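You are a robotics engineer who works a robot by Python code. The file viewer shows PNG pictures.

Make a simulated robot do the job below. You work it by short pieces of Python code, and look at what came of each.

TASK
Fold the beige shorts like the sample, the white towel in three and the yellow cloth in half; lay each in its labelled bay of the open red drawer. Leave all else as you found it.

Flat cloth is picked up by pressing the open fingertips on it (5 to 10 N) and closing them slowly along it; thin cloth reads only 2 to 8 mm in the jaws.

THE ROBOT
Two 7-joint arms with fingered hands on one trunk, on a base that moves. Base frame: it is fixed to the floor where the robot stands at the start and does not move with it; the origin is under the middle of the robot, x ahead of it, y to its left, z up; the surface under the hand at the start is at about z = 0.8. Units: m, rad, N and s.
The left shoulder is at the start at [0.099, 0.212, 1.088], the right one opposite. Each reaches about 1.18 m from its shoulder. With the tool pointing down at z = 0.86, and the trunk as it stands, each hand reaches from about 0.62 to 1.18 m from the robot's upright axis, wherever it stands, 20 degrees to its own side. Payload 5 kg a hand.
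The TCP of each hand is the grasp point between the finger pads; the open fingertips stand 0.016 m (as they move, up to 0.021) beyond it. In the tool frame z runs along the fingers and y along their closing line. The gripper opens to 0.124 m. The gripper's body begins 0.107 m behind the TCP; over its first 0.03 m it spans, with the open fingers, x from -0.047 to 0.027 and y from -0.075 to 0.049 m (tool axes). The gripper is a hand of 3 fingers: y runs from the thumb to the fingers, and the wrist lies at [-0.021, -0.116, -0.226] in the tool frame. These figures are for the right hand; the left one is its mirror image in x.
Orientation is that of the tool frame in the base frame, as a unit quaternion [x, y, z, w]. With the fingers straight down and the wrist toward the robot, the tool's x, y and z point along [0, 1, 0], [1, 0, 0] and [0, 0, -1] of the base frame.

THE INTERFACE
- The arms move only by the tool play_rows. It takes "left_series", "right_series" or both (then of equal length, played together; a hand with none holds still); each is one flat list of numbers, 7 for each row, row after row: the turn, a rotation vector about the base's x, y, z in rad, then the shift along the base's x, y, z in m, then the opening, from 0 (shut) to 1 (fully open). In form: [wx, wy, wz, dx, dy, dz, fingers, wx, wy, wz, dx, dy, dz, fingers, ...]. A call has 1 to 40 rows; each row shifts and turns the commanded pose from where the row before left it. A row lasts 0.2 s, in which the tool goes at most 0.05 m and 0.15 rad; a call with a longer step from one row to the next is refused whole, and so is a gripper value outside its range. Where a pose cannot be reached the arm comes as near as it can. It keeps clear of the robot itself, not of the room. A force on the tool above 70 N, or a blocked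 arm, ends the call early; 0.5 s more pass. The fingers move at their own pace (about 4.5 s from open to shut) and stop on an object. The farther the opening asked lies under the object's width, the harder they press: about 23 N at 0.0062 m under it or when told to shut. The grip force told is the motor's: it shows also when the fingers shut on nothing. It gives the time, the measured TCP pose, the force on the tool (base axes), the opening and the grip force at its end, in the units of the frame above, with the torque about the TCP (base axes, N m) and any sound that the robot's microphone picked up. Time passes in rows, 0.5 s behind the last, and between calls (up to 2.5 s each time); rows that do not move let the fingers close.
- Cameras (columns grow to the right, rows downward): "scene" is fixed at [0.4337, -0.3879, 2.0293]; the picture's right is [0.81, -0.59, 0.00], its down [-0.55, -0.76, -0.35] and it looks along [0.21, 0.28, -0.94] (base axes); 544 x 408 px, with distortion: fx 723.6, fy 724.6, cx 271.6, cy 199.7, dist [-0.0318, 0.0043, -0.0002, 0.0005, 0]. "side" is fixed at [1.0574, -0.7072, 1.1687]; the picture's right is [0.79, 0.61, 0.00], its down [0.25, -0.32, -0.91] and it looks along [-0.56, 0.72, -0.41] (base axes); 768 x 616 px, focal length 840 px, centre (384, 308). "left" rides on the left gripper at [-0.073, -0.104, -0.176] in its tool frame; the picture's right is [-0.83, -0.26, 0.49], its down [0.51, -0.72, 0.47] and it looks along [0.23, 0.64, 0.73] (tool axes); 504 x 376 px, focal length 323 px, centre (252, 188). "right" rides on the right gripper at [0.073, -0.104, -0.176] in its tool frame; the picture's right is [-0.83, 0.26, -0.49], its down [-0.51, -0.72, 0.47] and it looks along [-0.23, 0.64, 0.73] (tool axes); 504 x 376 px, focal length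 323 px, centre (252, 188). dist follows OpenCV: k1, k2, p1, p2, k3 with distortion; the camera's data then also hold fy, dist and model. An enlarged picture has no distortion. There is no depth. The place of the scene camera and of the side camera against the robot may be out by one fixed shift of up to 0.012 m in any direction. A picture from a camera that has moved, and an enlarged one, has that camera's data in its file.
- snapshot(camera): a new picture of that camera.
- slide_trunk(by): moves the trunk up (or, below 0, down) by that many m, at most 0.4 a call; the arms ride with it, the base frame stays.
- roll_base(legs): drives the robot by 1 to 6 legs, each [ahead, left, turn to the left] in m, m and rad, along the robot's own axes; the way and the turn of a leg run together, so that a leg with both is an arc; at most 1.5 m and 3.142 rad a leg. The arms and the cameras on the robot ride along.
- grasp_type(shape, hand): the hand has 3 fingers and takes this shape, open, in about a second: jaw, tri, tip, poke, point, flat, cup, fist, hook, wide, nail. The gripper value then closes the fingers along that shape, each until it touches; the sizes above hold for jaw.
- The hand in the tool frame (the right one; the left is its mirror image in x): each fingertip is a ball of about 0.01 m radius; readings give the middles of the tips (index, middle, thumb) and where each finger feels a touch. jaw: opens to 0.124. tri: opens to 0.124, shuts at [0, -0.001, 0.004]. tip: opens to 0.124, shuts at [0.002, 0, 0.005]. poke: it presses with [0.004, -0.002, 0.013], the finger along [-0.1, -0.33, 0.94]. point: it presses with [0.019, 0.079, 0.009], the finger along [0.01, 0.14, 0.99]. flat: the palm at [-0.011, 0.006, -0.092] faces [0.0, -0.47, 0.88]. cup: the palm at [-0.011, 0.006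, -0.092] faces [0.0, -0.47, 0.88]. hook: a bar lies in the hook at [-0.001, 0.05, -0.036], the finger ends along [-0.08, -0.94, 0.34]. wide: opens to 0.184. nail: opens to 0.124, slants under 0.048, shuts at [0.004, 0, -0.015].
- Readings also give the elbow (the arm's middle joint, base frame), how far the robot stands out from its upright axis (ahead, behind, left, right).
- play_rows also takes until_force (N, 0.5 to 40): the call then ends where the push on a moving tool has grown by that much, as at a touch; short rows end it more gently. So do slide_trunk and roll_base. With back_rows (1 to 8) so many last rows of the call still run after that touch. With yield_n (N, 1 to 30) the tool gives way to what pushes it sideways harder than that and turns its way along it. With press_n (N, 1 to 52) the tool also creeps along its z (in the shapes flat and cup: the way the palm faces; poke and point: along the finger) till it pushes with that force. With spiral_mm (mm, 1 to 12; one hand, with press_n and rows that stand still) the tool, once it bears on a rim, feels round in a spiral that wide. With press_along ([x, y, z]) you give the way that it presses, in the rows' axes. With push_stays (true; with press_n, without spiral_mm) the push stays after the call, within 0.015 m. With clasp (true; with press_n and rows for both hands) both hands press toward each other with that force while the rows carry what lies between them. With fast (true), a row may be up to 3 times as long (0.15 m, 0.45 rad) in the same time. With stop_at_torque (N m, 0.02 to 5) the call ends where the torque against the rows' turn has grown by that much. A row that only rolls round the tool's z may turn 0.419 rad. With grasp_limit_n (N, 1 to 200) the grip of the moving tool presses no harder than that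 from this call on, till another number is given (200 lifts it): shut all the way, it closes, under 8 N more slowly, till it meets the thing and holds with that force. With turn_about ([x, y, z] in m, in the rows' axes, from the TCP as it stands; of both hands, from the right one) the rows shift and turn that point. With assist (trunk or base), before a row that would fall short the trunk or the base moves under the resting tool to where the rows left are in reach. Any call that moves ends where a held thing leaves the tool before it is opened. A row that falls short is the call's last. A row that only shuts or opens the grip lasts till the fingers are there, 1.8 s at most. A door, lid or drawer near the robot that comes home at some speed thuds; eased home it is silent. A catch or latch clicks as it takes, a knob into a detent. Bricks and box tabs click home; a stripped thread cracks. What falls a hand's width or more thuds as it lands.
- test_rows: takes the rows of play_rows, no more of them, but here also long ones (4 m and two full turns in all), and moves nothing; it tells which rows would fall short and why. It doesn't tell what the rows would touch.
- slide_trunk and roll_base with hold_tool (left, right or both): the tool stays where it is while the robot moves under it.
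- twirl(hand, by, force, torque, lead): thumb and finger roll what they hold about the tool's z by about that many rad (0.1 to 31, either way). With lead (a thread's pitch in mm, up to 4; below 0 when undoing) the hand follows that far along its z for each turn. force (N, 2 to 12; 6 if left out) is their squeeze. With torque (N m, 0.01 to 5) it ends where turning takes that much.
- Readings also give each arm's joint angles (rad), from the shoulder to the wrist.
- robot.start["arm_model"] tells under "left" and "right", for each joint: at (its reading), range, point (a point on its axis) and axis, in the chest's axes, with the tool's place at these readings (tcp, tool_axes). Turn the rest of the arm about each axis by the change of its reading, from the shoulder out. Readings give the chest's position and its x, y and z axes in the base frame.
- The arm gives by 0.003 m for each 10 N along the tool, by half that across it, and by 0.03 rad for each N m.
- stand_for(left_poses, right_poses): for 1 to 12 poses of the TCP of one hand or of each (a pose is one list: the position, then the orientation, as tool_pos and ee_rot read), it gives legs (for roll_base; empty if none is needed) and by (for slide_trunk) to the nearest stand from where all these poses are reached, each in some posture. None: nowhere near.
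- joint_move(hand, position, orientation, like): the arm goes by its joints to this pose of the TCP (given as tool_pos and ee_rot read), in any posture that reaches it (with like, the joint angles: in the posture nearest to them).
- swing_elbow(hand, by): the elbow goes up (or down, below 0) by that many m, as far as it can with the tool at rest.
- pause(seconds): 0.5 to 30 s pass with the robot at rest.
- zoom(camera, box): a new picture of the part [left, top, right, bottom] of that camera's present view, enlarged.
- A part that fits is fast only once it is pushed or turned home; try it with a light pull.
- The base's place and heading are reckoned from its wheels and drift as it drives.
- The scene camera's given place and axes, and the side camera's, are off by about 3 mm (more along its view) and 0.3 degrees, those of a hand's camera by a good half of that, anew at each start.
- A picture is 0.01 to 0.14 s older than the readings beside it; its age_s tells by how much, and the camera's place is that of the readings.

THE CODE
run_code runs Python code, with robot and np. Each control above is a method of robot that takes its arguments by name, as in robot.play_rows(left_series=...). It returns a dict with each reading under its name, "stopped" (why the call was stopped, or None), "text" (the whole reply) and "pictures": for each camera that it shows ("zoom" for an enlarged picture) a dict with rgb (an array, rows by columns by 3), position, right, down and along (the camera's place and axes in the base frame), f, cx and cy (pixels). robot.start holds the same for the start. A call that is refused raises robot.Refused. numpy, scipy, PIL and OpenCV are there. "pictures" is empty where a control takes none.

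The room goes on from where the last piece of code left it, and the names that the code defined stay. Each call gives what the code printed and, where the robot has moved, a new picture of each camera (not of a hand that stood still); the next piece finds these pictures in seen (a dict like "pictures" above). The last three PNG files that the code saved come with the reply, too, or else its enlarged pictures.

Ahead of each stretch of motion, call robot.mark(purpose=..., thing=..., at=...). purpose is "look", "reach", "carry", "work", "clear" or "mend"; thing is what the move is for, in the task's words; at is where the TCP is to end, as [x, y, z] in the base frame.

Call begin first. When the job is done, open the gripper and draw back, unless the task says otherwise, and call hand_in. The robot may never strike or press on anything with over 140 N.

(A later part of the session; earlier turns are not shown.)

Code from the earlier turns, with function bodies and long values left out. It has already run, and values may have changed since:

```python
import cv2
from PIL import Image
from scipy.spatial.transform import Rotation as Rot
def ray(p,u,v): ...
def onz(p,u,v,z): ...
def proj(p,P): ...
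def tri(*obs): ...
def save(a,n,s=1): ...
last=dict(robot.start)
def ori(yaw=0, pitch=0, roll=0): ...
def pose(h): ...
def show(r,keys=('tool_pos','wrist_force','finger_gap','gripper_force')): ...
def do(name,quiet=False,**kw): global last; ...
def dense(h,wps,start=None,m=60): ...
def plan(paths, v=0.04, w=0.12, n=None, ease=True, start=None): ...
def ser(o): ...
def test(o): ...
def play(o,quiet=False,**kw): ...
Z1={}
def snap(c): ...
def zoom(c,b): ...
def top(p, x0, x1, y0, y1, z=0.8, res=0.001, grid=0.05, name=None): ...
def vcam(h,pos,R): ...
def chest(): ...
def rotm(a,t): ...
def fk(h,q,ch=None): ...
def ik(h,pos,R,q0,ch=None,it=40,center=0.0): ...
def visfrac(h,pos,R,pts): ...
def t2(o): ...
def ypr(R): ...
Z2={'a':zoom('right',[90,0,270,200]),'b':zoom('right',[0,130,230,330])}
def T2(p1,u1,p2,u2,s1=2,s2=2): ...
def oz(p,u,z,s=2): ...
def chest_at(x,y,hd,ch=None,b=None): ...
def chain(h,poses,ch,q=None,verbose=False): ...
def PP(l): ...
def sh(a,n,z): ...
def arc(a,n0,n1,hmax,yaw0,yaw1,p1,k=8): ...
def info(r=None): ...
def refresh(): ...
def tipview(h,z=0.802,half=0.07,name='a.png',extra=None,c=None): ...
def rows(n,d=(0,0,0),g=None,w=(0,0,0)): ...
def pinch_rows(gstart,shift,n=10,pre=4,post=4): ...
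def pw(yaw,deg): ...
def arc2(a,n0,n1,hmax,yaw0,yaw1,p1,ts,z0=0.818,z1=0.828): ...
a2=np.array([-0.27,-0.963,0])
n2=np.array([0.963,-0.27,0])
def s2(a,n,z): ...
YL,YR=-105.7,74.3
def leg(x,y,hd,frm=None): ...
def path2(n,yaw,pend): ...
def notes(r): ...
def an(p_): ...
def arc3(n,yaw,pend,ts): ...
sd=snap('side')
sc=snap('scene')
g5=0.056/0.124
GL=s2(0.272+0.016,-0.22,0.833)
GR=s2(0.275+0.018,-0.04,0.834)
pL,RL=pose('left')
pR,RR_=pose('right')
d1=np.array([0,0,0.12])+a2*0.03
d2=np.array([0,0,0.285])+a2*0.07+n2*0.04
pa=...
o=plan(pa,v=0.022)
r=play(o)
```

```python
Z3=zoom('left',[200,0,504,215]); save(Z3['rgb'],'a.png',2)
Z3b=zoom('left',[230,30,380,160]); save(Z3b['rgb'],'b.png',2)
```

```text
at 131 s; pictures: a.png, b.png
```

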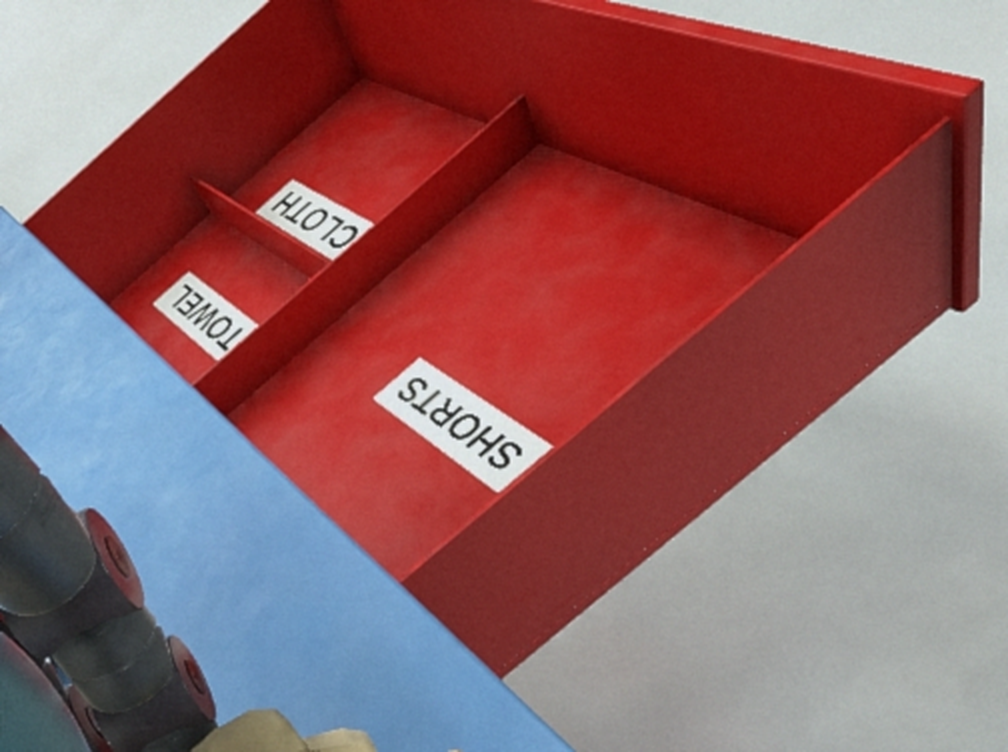

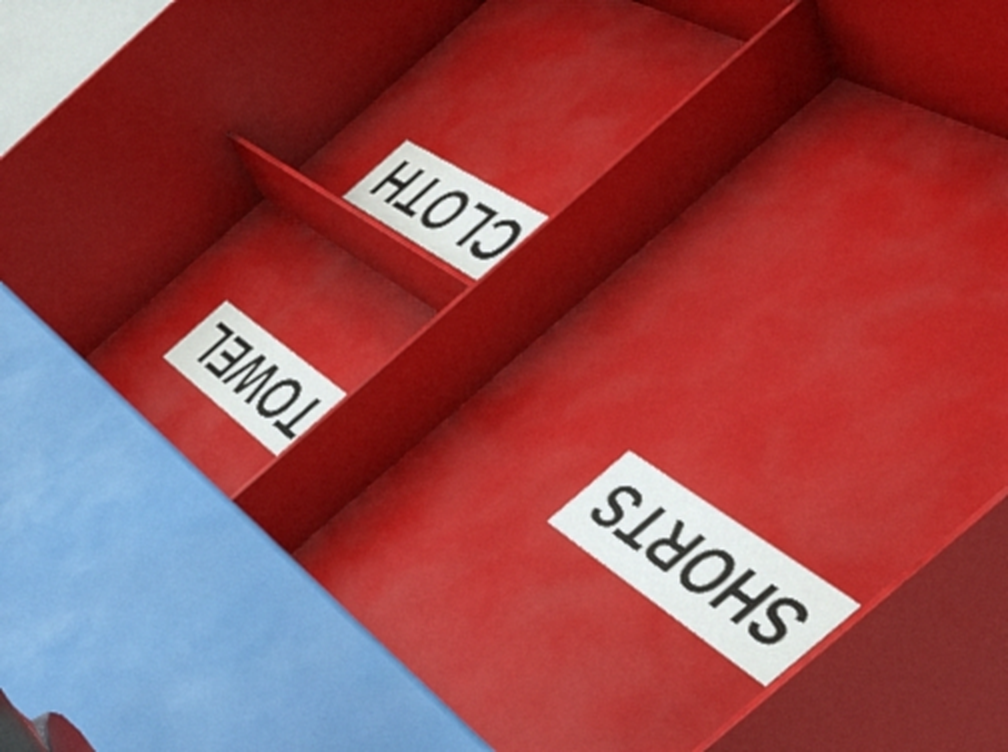

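```python
legs=[leg(-0.42,-0.36,0),leg(-0.50,-0.80,5,frm=(-0.42,-0.36,0))]; print(legs)
robot.mark(purpose='carry',thing='folded beige shorts to the SHORTS bay',at=[0.31,-1.11,1.1])
r=do('roll_base',legs=legs); info(); notes(r); print(r['text'][-300:])
```

```text
[[-0.39882471178254314, -0.31780719559448367, 0.115], [-0.09914784575693142, -0.43623007341347747, 0.08726646259971647]]
t 138.3 stopped: None
  left tool_pos=[0.1316, -1.0922, 1.1001] wrist_force=[0.3, -0.1, -0.8] finger_gap=0.008 gripper_force=23.6
  right tool_pos=[0.3073, -1.1127, 1.0993] wrist_force=[0.2, 0.4, -1.3] finger_gap=0.0101 gripper_force=23.2
left q [2.379, 0.037, -1.29, 1.461, 1.901, -1.196, -0.258] elbow [0.06, -0.5591, 1.1831] ypr [-95.    3.   -0.2] tips [[0.1221, -1.1052, 1.0962], [0.1446, -1.1077, 1.0959], [0.1324, -1.0805, 1.0964]]
right q [-0.463, 2.143, 1.328, 1.304, 2.393, -1.47, -1.077] elbow [-0.0959, -1.3609, 1.2132] ypr [85.   2.7  0.1] tips [[0.3002, -1.0977, 1.0945], [0.3236, -1.0999, 1.0959], [0.3047, -1.1251, 1.0976]]
base [-0.4939, -0.7908, 0.065] chest [-0.4117, -0.7861, 1.1001]
[]
_elbow: [-0.0959, -1.3609, 1.2132]
trunk travel left (down, up): [-0.277, 0.287]
robot x, y, heading: [-0.4939, -0.7908, 0.065]
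stands out: [0.84, 0.3, 0.29, 0.68]
chest position: [-0.4117, -0.7861, 1.1001]
chest axes: [[0.8064, 0.0553, -0.5888], [-0.0686, 0.9976, -0.0002], [0.5874, 0.0405, 0.8083]]
at 139 s; pictures: scene, right, left, side
```

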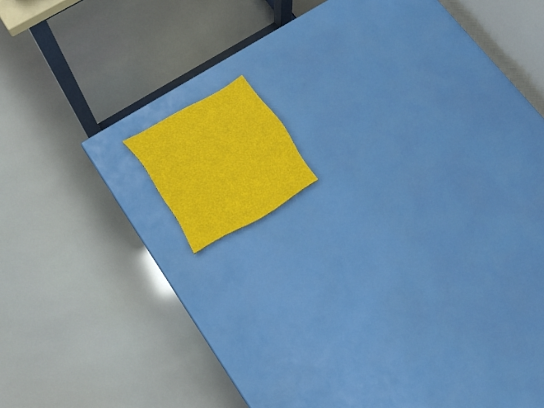

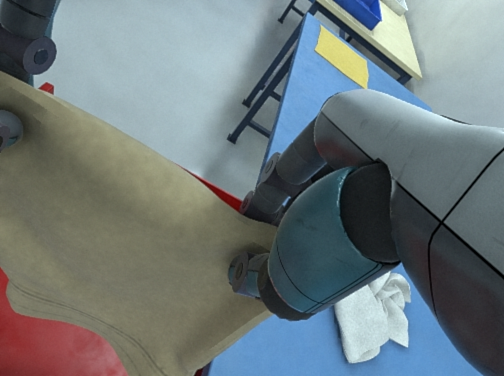

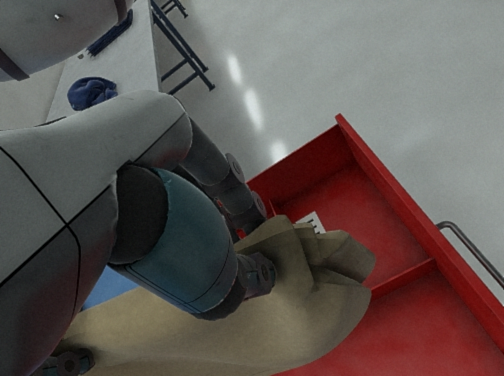

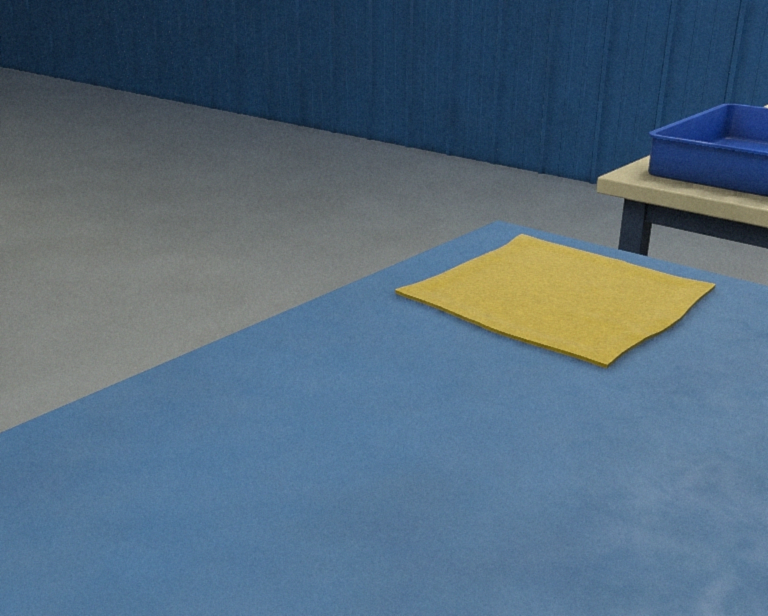

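```python
L4=snap('left'); R4=snap('right')
Z4=zoom('left',[240,100,504,376]); save(Z4['rgb'],'b.png',2)
def drawer_lines(x0=-0.02,y0=-0.772,ang=-2.3,zf=0.58,zd=0.642,zr=0.737,W=0.77,wd=0.44,dd=0.245,D=0.46):
    Rz=Rot.from_euler('z',ang,degrees=True)
    f=lambda u,v,z: Rz.apply([u,-v,0])+[x0,y0,z]
    L=[]
    for z in (zf,zr): L+= [(f(0,0,z),f(D,0,z)),(f(0,W,z),f(D,W,z)),(f(0,0,z),f(0,W,z))]
    L+=[(f(0,wd,zd),f(D,wd,zd)),(f(dd,wd,zd),f(dd,W,zd)),(f(0,wd,zd),f(0,wd,zf)),(f(0,W,zf),f(0,W,zr))]
    L+=[(np.array([0.483,0.283,0.8]),np.array([0.398,-1.6,0.8]))]
    return L
def overlay(p,L,s=2):
    im=np.array(Image.fromarray(p['rgb'].astype(np.uint8)).resize((p['rgb'].shape[1]*s,p['rgb'].shape[0]*s),Image.LANCZOS))
    for a_,b_ in L:
        pts=np.linspace(a_,b_,60); ok=((pts-p['position'])@p['along'])>0.05
        for u,v in proj(p,pts[ok])*s if ok.any() else []:
            if abs(u)<5000 and abs(v)<5000: cv2.circle(im,(int(u),int(v)),1,(0,255,0),-1)
    return im
save(overlay(L4,drawer_lines()),'a.png'); save(overlay(R4,drawer_lines()),'c.png')
```

```text
at 139 s; pictures: b.png, a.png, c.png
```

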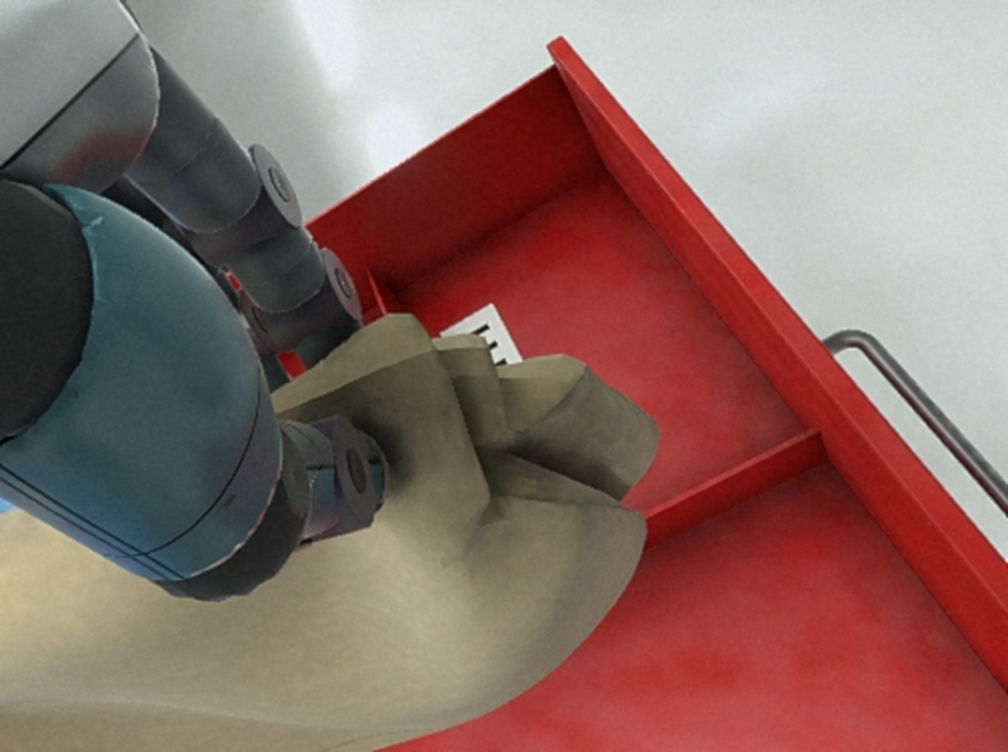

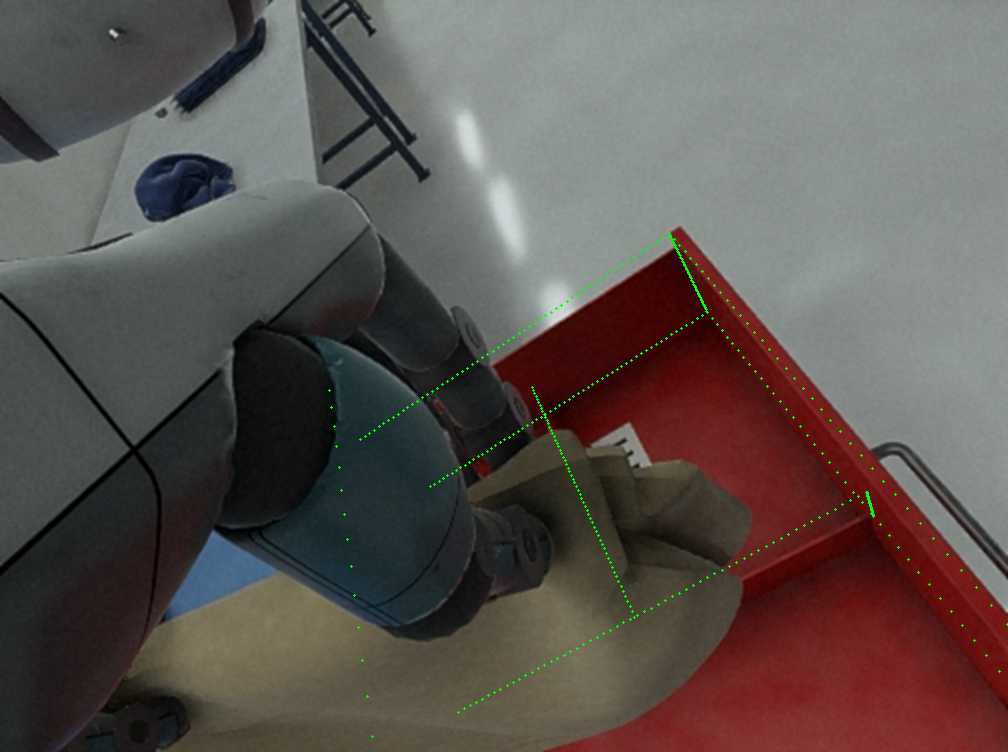

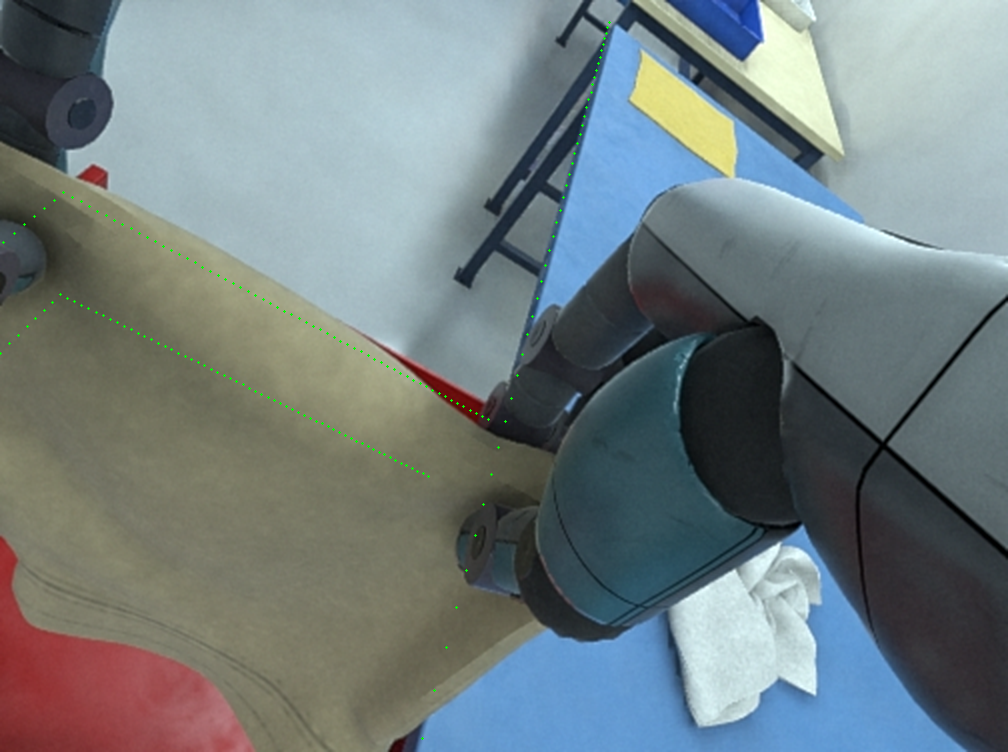

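```python
from scipy.optimize import least_squares
def moved(p,dx,dy,dth,c):
    Rz=Rot.from_euler('z',dth); q=dict(p); c=np.array([c[0],c[1],0])
    q['position']=Rz.apply(p['position']-c)+c+[dx,dy,0]
    for k in ('right','down','along'): q[k]=Rz.apply(p[k])
    return q
a,b,c=Z2['a'],Z2['b'],Z1['c']
obs={ # name: [(view,u,v)] in the 2x pictures
'floorFR':[(a,636,491),(c,718,643),(Z3,361,79),(Z4,610,178)],
'rimFR':[(a,756,441),(c,893,561),(Z4,556,65)],
'panelR':[(a,777,443),(c,934,559),(Z4,562,37)],
'divF':[(a,596,684),(b,769,195),(Z3,524,97),(Z4,820,431)],
'divFfloor':[(a,545,702),(b,717,213),(Z3,539,145),(Z4,830,463)],
'cloth1':[(a,533,406),(c,536,536),(Z3,294,180),(Z3b,407,140),(Z4,493,304)],
'crossR':[(a,545,274),(Z3,196,179),(Z3b,232,137),(Z4,370,272)],
'rimFL':[(b,690,677),(Z3,948,118)],
'shorts1':[(a,226,524),(b,398,36),(Z3b,547,521)],'shorts2':[(a,284,586),(b,457,98),(Z3b,629,451)],
'towel1':[(a,384,200),(Z3b,163,356)],'towel2':[(a,425,258),(Z3b,227,301)],
'junction':[(a,420,465),(c,404,668),(Z3b,475,287)]}
names=list(obs); Bc=last['robot x, y, heading']
known=[((641,50),(0.543,0.241,0.803)),((628,99),(0.531,-0.015,0.803)),((734,177),(0.790,-0.033,0.803)),((615,25),(0.481,0.286,0.8))]
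X0=np.array([tri(*[(v,u/2,w/2) for v,u,w in obs[n]])[0] for n in names])
def resid(x):
    d=x[:3]; P=x[3:].reshape(-1,3); r=[]
    for n,Pn in zip(names,P):
        for v,u,w in obs[n]:
            vv=moved(v,*d,Bc) if v is Z4 else v
            r+=list((proj(vv,Pn)[0]-[u/2,w/2])/v['f']*300)
    vv=moved(R4,*d,Bc)
    for uv,Pk in known: r+=list((proj(vv,Pk)[0]-np.array(uv)/2)*0.7)
    for uv in [(420,722),(512,380)]:
        Pk=onz(vv,uv[0]/2,uv[1]/2,0.8); r.append((Pk[0]-(0.483+(Pk[1]-0.283)*0.0452))*300)
    z=dict(zip(names,P[:,2]))
    for n in ('divFfloor','cloth1','shorts1','shorts2','towel1','towel2'): r.append((z[n]-z['floorFR'])*500)
    for n in ('crossR','junction'): r.append((z[n]-z['divF'])*500)
    r.append((z['rimFL']-z['rimFR'])*500)
    return np.array(r)
sol=least_squares(resid,np.r_[0,0,0,X0.ravel()],loss='soft_l1'); d=sol.x[:3]; print('drift',d,np.abs(sol.fun).mean())
DW=dict(zip(names,sol.x[3:].reshape(-1,3)))
def to_now(P,d=d,c=Bc):
    c=np.array([c[0],c[1],0]); return Rot.from_euler('z',-d[2]).apply(np.array(P)-c-[d[0],d[1],0])+c
for n in names: print(n,DW[n],'now',to_now(DW[n]))
print('edge now',to_now([0.435,-0.78,0.8]),to_now([0.40,-1.55,0.8]))
```

```text
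drift [-0.0061 -0.017   0.0108] 0.45190912668327393
floorFR [-0.0402 -1.5133  0.5942] now [-0.0417 -1.5013  0.5942]
rimFR [-0.0427 -1.526   0.74  ] now [-0.0444 -1.5139  0.74  ]
panelR [-0.0577 -1.5329  0.7564] now [-0.0594 -1.5207  0.7564]
divF [-0.0286 -1.2025  0.6456] now [-0.0268 -1.1906  0.6456]
divFfloor [-0.027 -1.198  0.594] now [-0.0252 -1.1861  0.594 ]
cloth1 [ 0.113  -1.4601  0.5938] now [ 0.112  -1.4497  0.5938]
crossR [ 0.1936 -1.5308  0.6449] now [ 0.1919 -1.5213  0.6449]
rimFL [-0.0112 -0.7649  0.7401] now [-0.0046 -0.7532  0.7401]
shorts1 [ 0.2789 -1.0851  0.5941] now [ 0.282  -1.0765  0.5941]
shorts2 [ 0.2229 -1.0822  0.5941] now [ 0.226  -1.073   0.5941]
towel1 [ 0.3293 -1.4654  0.5941] now [ 0.3283 -1.4574  0.5941]
towel2 [ 0.2736 -1.462   0.5941] now [ 0.2726 -1.4534  0.5941]
junction [ 0.2076 -1.2166  0.6454] now [ 0.2093 -1.2072  0.6454]
edge now [ 0.4414 -0.7731  0.8   ] [ 0.3981 -1.5427  0.8   ]
at 139 s; pictures: none, as the robot has not moved
```

```python
pL,RL=pose('left'); pR,RR_=pose('right'); span=np.linalg.norm((pR-pL)[:2]); print(span)
ex=np.array([np.cos(np.radians(-2.7)),np.sin(np.radians(-2.7)),0]); ey=np.array([-ex[1],ex[0],0])
C=np.array([0.218,-0.897,0])
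def lay(s,z,pl=0,roll=0):
    c_=C-ey*s+[0,0,z]
    return (c_-ex*span/2,ori(-92.7,pl),0),(c_+ex*span/2,ori(87.3,-pl,roll),0)
print(ori(87.3,0,-6).apply([-0.021,-0.116,-0.226]),ori(87.3,0,6).apply([-0.021,-0.116,-0.226]))
w1=lay(0.255,0.865,0,-6); w2=lay(0.0,0.625,0,-6)
print(t2(plan({'left':[w1[0],w2[0]],'right':[w1[1],w2[1]]},v=0.03)))
robot.mark(purpose='carry',thing='folded beige shorts into the SHORTS bay',at=w1[1][0].tolist())
r=play(plan({'left':[w1[0]],'right':[w1[1]]},v=0.025)); info(); notes(r)
```

```text
0.17689188788635843
[-0.0082 -0.1157  0.227 ] [ 0.039  -0.118   0.2226]
every row is in reach
t 142.4 stopped: None
  left tool_pos=[0.1173, -1.1481, 0.8641] wrist_force=[1.0, -0.2, -0.9] finger_gap=0.0078 gripper_force=23.1
  right tool_pos=[0.2941, -1.1559, 0.8644] wrist_force=[0.1, 0.1, -1.2] finger_gap=0.0101 gripper_force=23.2
left q [2.168, -0.038, -1.536, 1.513, 1.637, -0.96, -0.162] elbow [0.0689, -0.5961, 1.075] ypr [-92.5   0.3  -0.1] tips [[0.1084, -1.1613, 0.8596], [0.131, -1.1628, 0.8593], [0.119, -1.1355, 0.8615]]
right q [-0.696, 1.984, 1.236, 1.497, 2.274, -1.154, -1.326] elbow [-0.1329, -1.4049, 1.132] ypr [87.1  0.1 -5.6] tips [[0.287, -1.1414, 0.8581], [0.3102, -1.1427, 0.8619], [0.2921, -1.1684, 0.8631]]
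base [-0.4939, -0.791, 0.065] chest [-0.4118, -0.7863, 1.1009]
[]
at 143 s; pictures: scene, right, left, side
```

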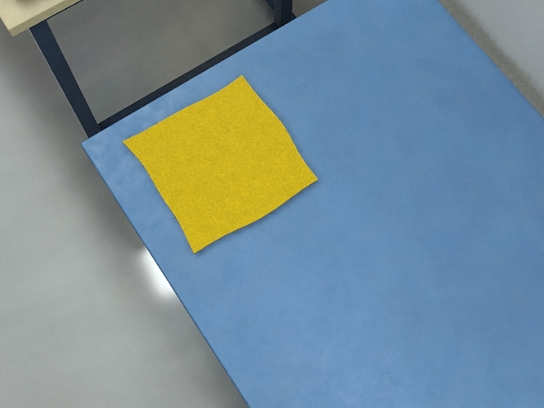

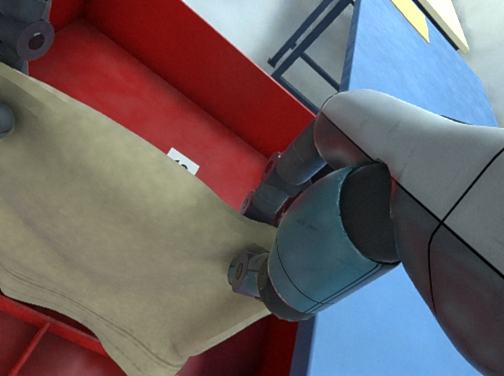

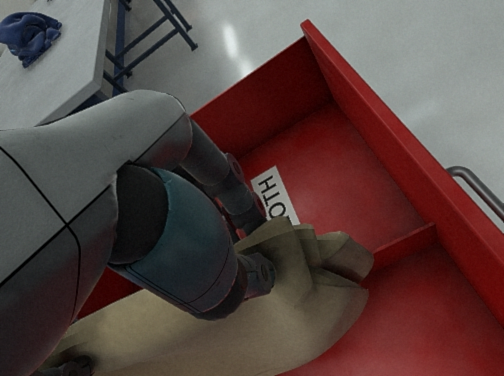

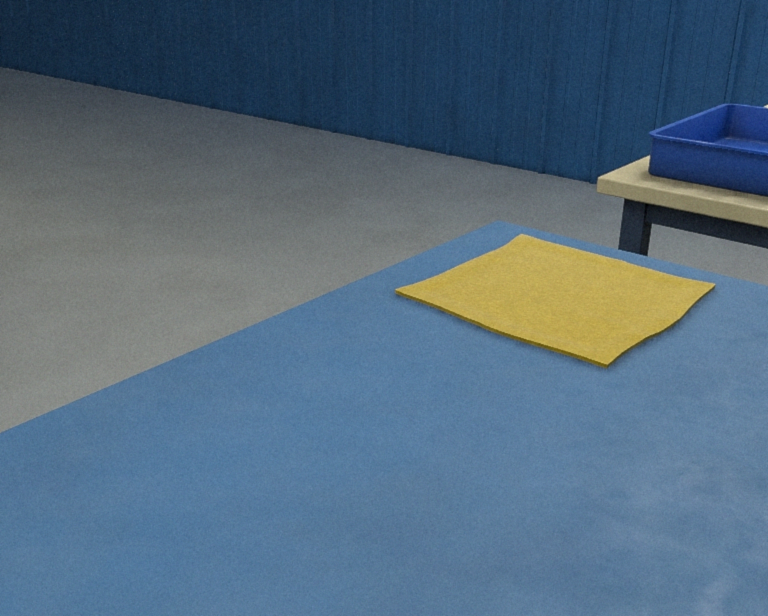

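```python
pr=snap('right'); print([onz(pr,*uv,0.615) for uv in [(150,376),(100,340),(0,292)]])
w=[lay(0.225,0.856,0,-6),lay(0.05,0.685,0,-6)]
robot.mark(purpose='carry',thing='folded beige shorts, lay them in the SHORTS bay',at=w[-1][1][0].tolist())
r=play(plan({'left':[x[0] for x in w],'right':[x[1] for x in w]},v=0.018)); info(); notes(r)
```

```text
[array([ 0.3448, -1.2119,  0.615 ]), array([ 0.2754, -1.196 ,  0.615 ]), array([ 0.1644, -1.1875,  0.615 ])]
t 147.2 stopped: None
  left tool_pos=[0.127, -0.9432, 0.685] wrist_force=[0.7, 0.4, -0.1] finger_gap=0.0078 gripper_force=23.0
  right tool_pos=[0.3048, -0.9517, 0.6843] wrist_force=[-0.2, 0.2, -0.5] finger_gap=0.0101 gripper_force=22.9
left q [1.977, 0.354, -1.677, 1.752, 1.55, -0.819, -0.367] elbow [0.0291, -0.4111, 0.981] ypr [-93.1  -0.3  -0.2] tips [[0.118, -0.9563, 0.6804], [0.1405, -0.958, 0.68], [0.1288, -0.9306, 0.6826]]
right q [-0.918, 2.264, 1.159, 1.569, 2.166, -0.707, -1.168] elbow [-0.0269, -1.3198, 1.08] ypr [87.4  0.  -6.4] tips [[0.2977, -0.9373, 0.6779], [0.3209, -0.9384, 0.682], [0.3029, -0.9642, 0.683]]
base [-0.494, -0.7911, 0.065] chest [-0.4115, -0.7866, 1.0989]
[]
at 148 s; pictures: scene, right, left, side
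```

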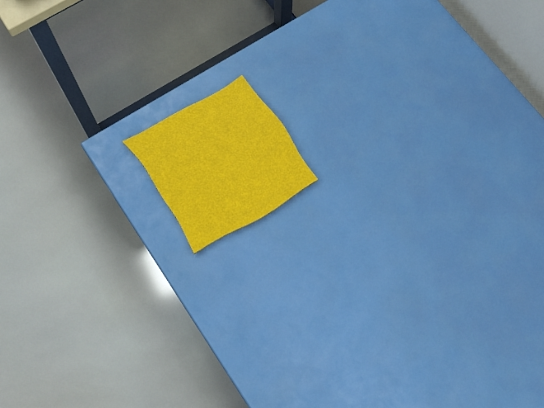

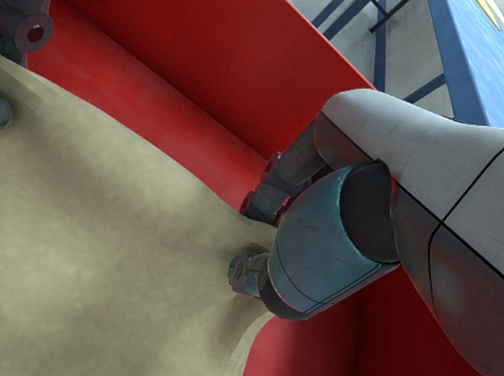

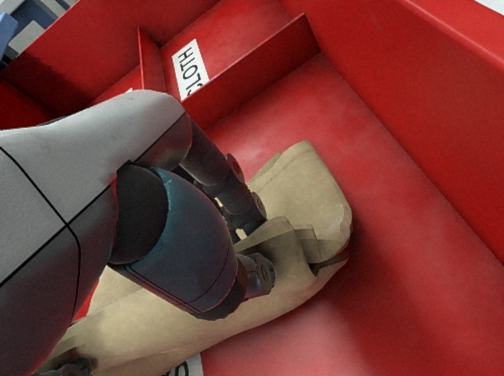

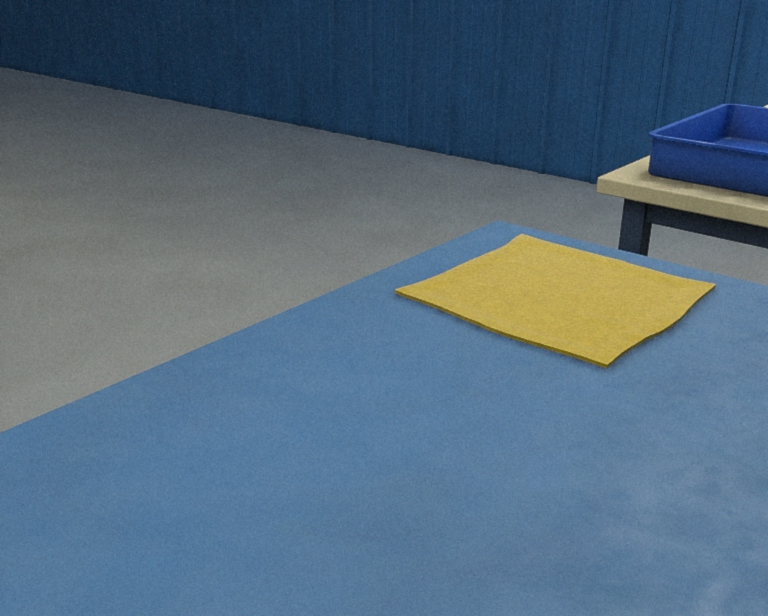

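```python
w=[lay(0.005,0.635,0,-5),lay(0.0,0.618,0,-5)]
robot.mark(purpose='carry',thing='folded beige shorts, lay them in the SHORTS bay',at=w[-1][1][0].tolist())
r=play(plan({'left':[x[0] for x in w],'right':[x[1] for x in w]},v=0.012),until_force=3); info(); notes(r)
```

```text
t 152.3 stopped: stopped in row 8 (left hand): the force on the tool changed by as much as was asked; the commanded pose now lies on the row's line, as far along as the tool got
  left tool_pos=[0.1297, -0.8962, 0.6317] wrist_force=[0.5, -1.1, 2.2] finger_gap=0.008 gripper_force=23.0
  right tool_pos=[0.3054, -0.9047, 0.6312] wrist_force=[0.1, -0.1, 0.9] finger_gap=0.0101 gripper_force=22.7
left q [1.906, 0.436, -1.7, 1.752, 1.529, -0.77, -0.457] elbow [0.005, -0.3758, 0.9529] ypr [-92.6   0.1   0.2] tips [[0.1208, -0.9094, 0.6271], [0.1444, -0.9088, 0.6281], [0.131, -0.8835, 0.6291]]
right q [-0.995, 2.365, 1.15, 1.508, 2.166, -0.639, -1.152] elbow [0.0019, -1.2831, 1.0537] ypr [87.4  0.1 -5.2] tips [[0.2982, -0.8902, 0.625], [0.3214, -0.8914, 0.6286], [0.3034, -0.9172, 0.6299]]
base [-0.4939, -0.791, 0.065] chest [-0.4117, -0.7862, 1.0998]
[]
at 152 s; pictures: scene, right, left, side
```

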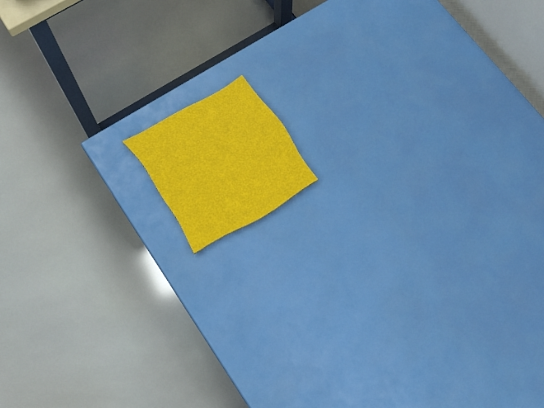

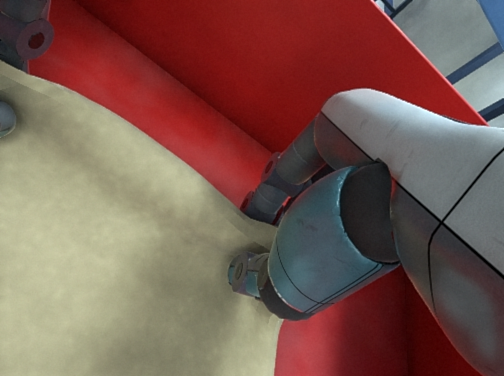

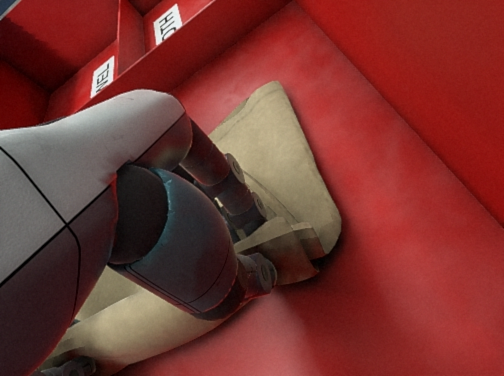

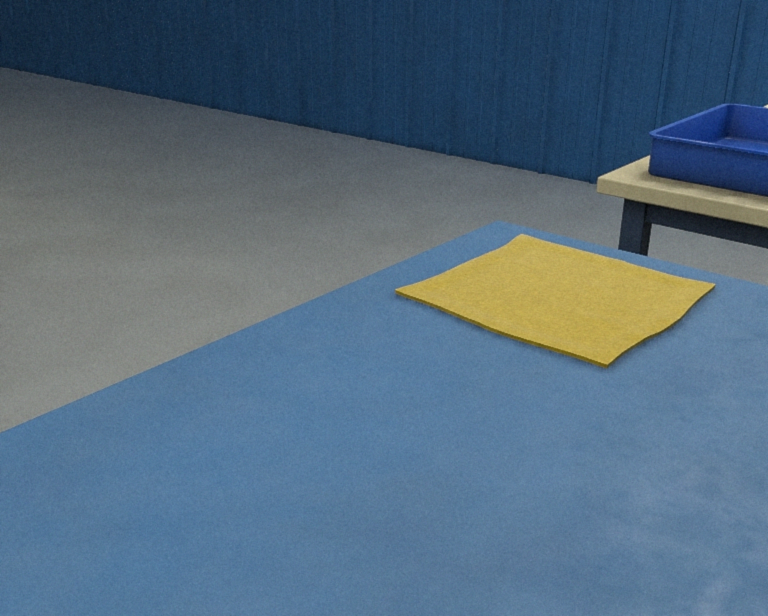

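```python
g6=0.045/0.124
o={h:np.vstack([rows(8,ey*0.018+[0,0,0.004],np.linspace(0,g6,9)[1:]),rows(2,ey*0.008+[0,0,0.008],g6),rows(2,(0,0,0.04),g6),rows(6,np.array([0,0,0.2])-ey*0.03,g6)]) for h in ('left','right')}
print(t2(o))
robot.mark(purpose='clear',thing='folded beige shorts',at=[0.305,-0.91,0.88])
r=play(o); info(); notes(r)
pl=snap('left'); pr=snap('right')
i1=top(pl,-0.08,0.47,-1.3,-0.72,z=0.615,res=0.0009); i2=top(pr,-0.08,0.47,-1.3,-0.72,z=0.615,res=0.0009); save(np.hstack([i1,i2]),'a.png')
```

```text
every row is in reach
t 156.8 stopped: None
  left tool_pos=[0.1296, -0.9007, 0.8836] wrist_force=[0.5, 0.0, 0.5] finger_gap=0.0446 gripper_force=0.1
  right tool_pos=[0.3056, -0.9092, 0.8839] wrist_force=[0.4, 0.2, -0.3] finger_gap=0.0429 gripper_force=0.1
left q [2.194, 0.459, -1.518, 1.871, 1.768, -1.0, -0.325] elbow [0.021, -0.3641, 1.087] ypr [-92.6  -0.    0.2] tips [[0.1204, -0.9327, 0.8785], [0.144, -0.9335, 0.8789], [0.1309, -0.8675, 0.8812]]
right q [-0.646, 2.29, 1.192, 1.627, 2.222, -0.911, -0.955] elbow [-0.0291, -1.3109, 1.1751] ypr [87.4 -0.  -4.8] tips [[0.2979, -0.8768, 0.8778], [0.3224, -0.8782, 0.8806], [0.3047, -0.9423, 0.8802]]
base [-0.494, -0.7911, 0.065] chest [-0.4117, -0.7863, 1.0999]
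[]
at 157 s; pictures: scene, right, left, side, a.png
```

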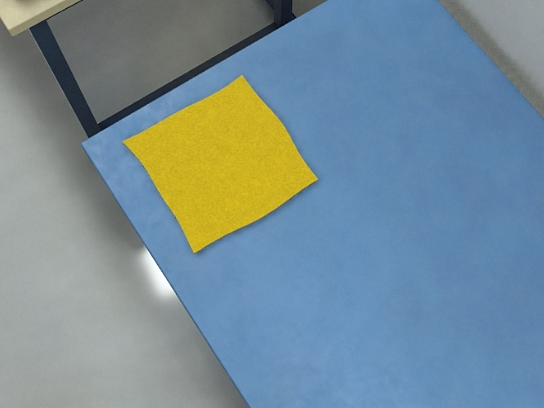

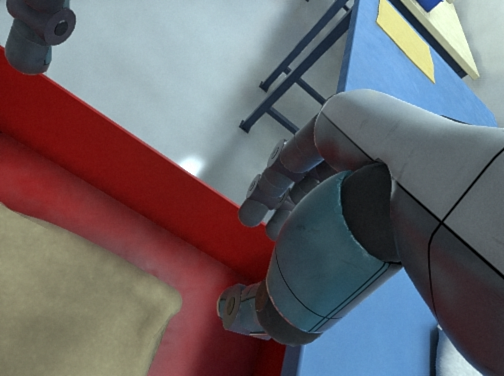

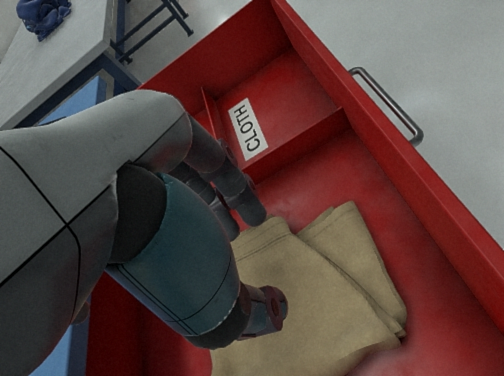

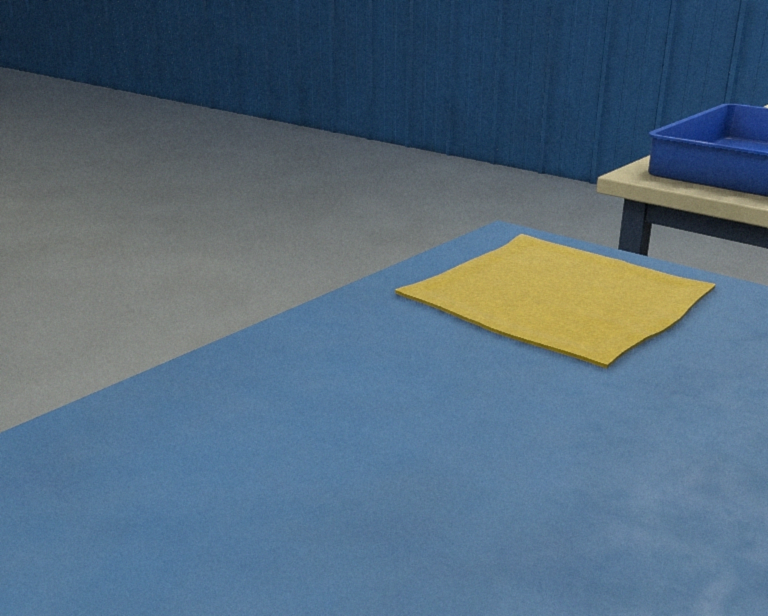

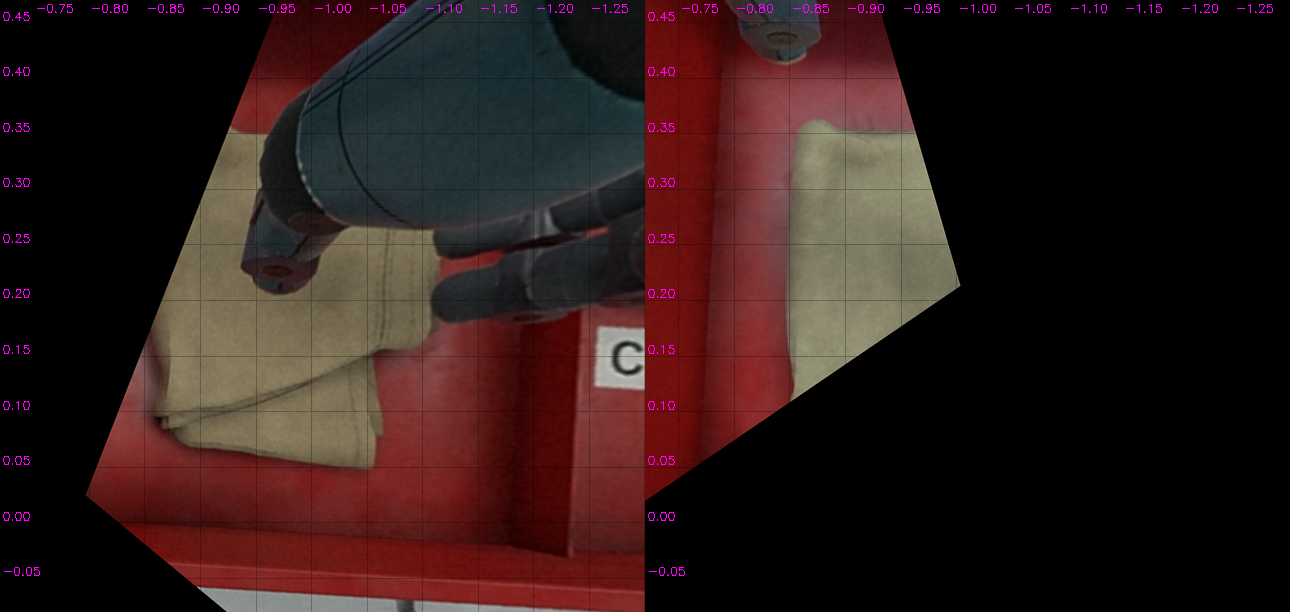

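```python
save(zoom('left',[200,180,440,376])['rgb'],'a.png',2)
save(zoom('right',[0,130,330,376])['rgb'],'b.png',2)
save(R4['rgb'][260:376,320:430],'c.png',7)
print([onz(pr,*uv,0.6) for uv in [(255,376),(250,300)]],[onz(pr,*uv,0.8) for uv in [(303,376),(345,90)]])
```

```text
[array([ 0.5123, -0.9161,  0.6   ]), array([ 0.4743, -0.8155,  0.6   ])] [array([ 0.4318, -0.9424,  0.8   ]), array([ 0.4547, -0.4519,  0.8   ])]
at 157 s; pictures: a.png, b.png, c.png
```

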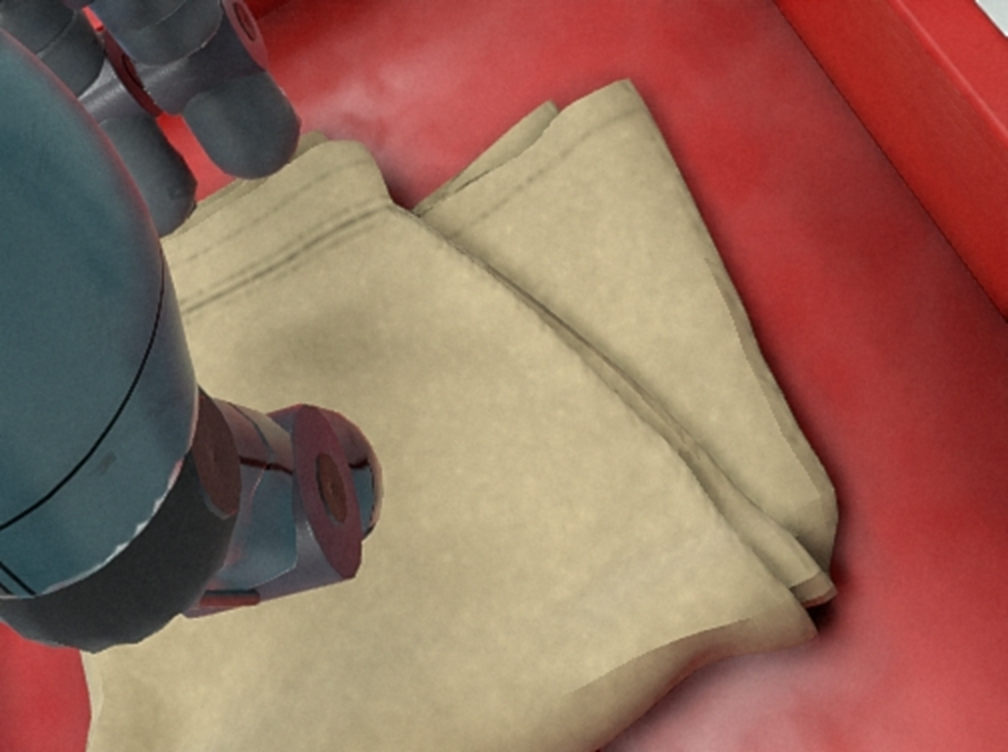

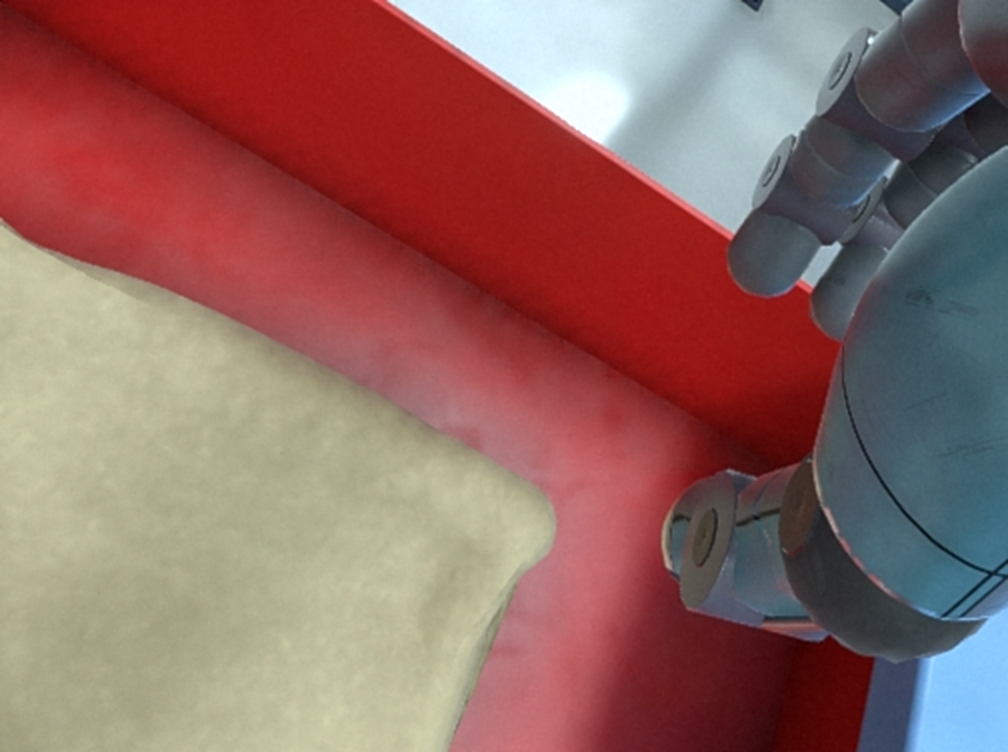

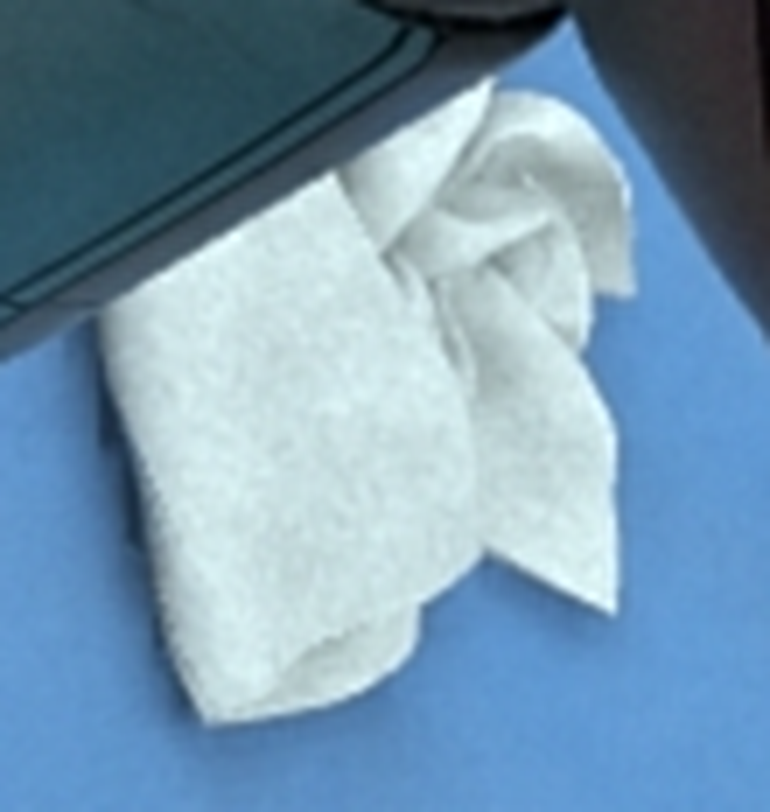

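```python
pa={'left':[([0.17,-0.72,0.98],ori(-45,5),0.4),([0.22,-0.63,1.03],ori(-12,8),0.4)],'right':[([0.32,-0.97,0.98],ori(40,5),0.4),([0.34,-1.03,1.03],ori(0,8),0.4)]}
o=plan(pa,v=0.035,w=0.13); print(len(o['left']),t2(o))
robot.mark(purpose='reach',thing='white towel',at=[0.34,-1.03,1.03])
r=play(o); info(); notes(r)
def zoom_at(c,P,half):
    p=snap(c); u,v=proj(p,P)[0]; W,H=p['rgb'].shape[1],p['rgb'].shape[0]
    hh=half*p['f']/np.linalg.norm(np.array(P)-p['position'])
    box=[max(0,u-hh*1.33),max(0,v-hh),min(W,u+hh*1.33),min(H,v+hh)]
    return zoom(c,box)
TW=np.array([0.73,-0.9,0.82])
V1=zoom_at('right',TW,0.15); save(V1['rgb'],'a.png',2)
V2=zoom_at('left',TW,0.15); save(V2['rgb'],'b.png',2)
```

```text
14 every row is in reach
t 160.8 stopped: None
  left tool_pos=[0.2211, -0.6305, 1.0285] wrist_force=[0.7, 0.0, 0.2] finger_gap=0.0496 gripper_force=0.0
  right tool_pos=[0.3397, -1.0292, 1.0289] wrist_force=[0.3, 0.3, -0.3] finger_gap=0.0477 gripper_force=0.0
left q [2.449, 0.92, -1.527, 2.119, 1.178, -1.241, 1.009] elbow [-0.1279, -0.195, 1.171] ypr [-12.    8.1   0.1] tips [[0.2529, -0.6455, 1.0286], [0.2598, -0.6226, 1.0283], [0.1872, -0.6239, 1.0203]]
right q [-0.056, 2.257, 0.721, 1.897, 1.318, -0.869, 1.134] elbow [-0.134, -1.3361, 1.3229] ypr [ 0.1  8.1 -0.3] tips [[0.3744, -1.0203, 1.0289], [0.3744, -1.0456, 1.029], [0.3057, -1.0294, 1.0204]]
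base [-0.4939, -0.791, 0.065] chest [-0.4121, -0.7865, 1.1021]
[]
at 161 s; pictures: scene, right, left, side, a.png, b.png
```

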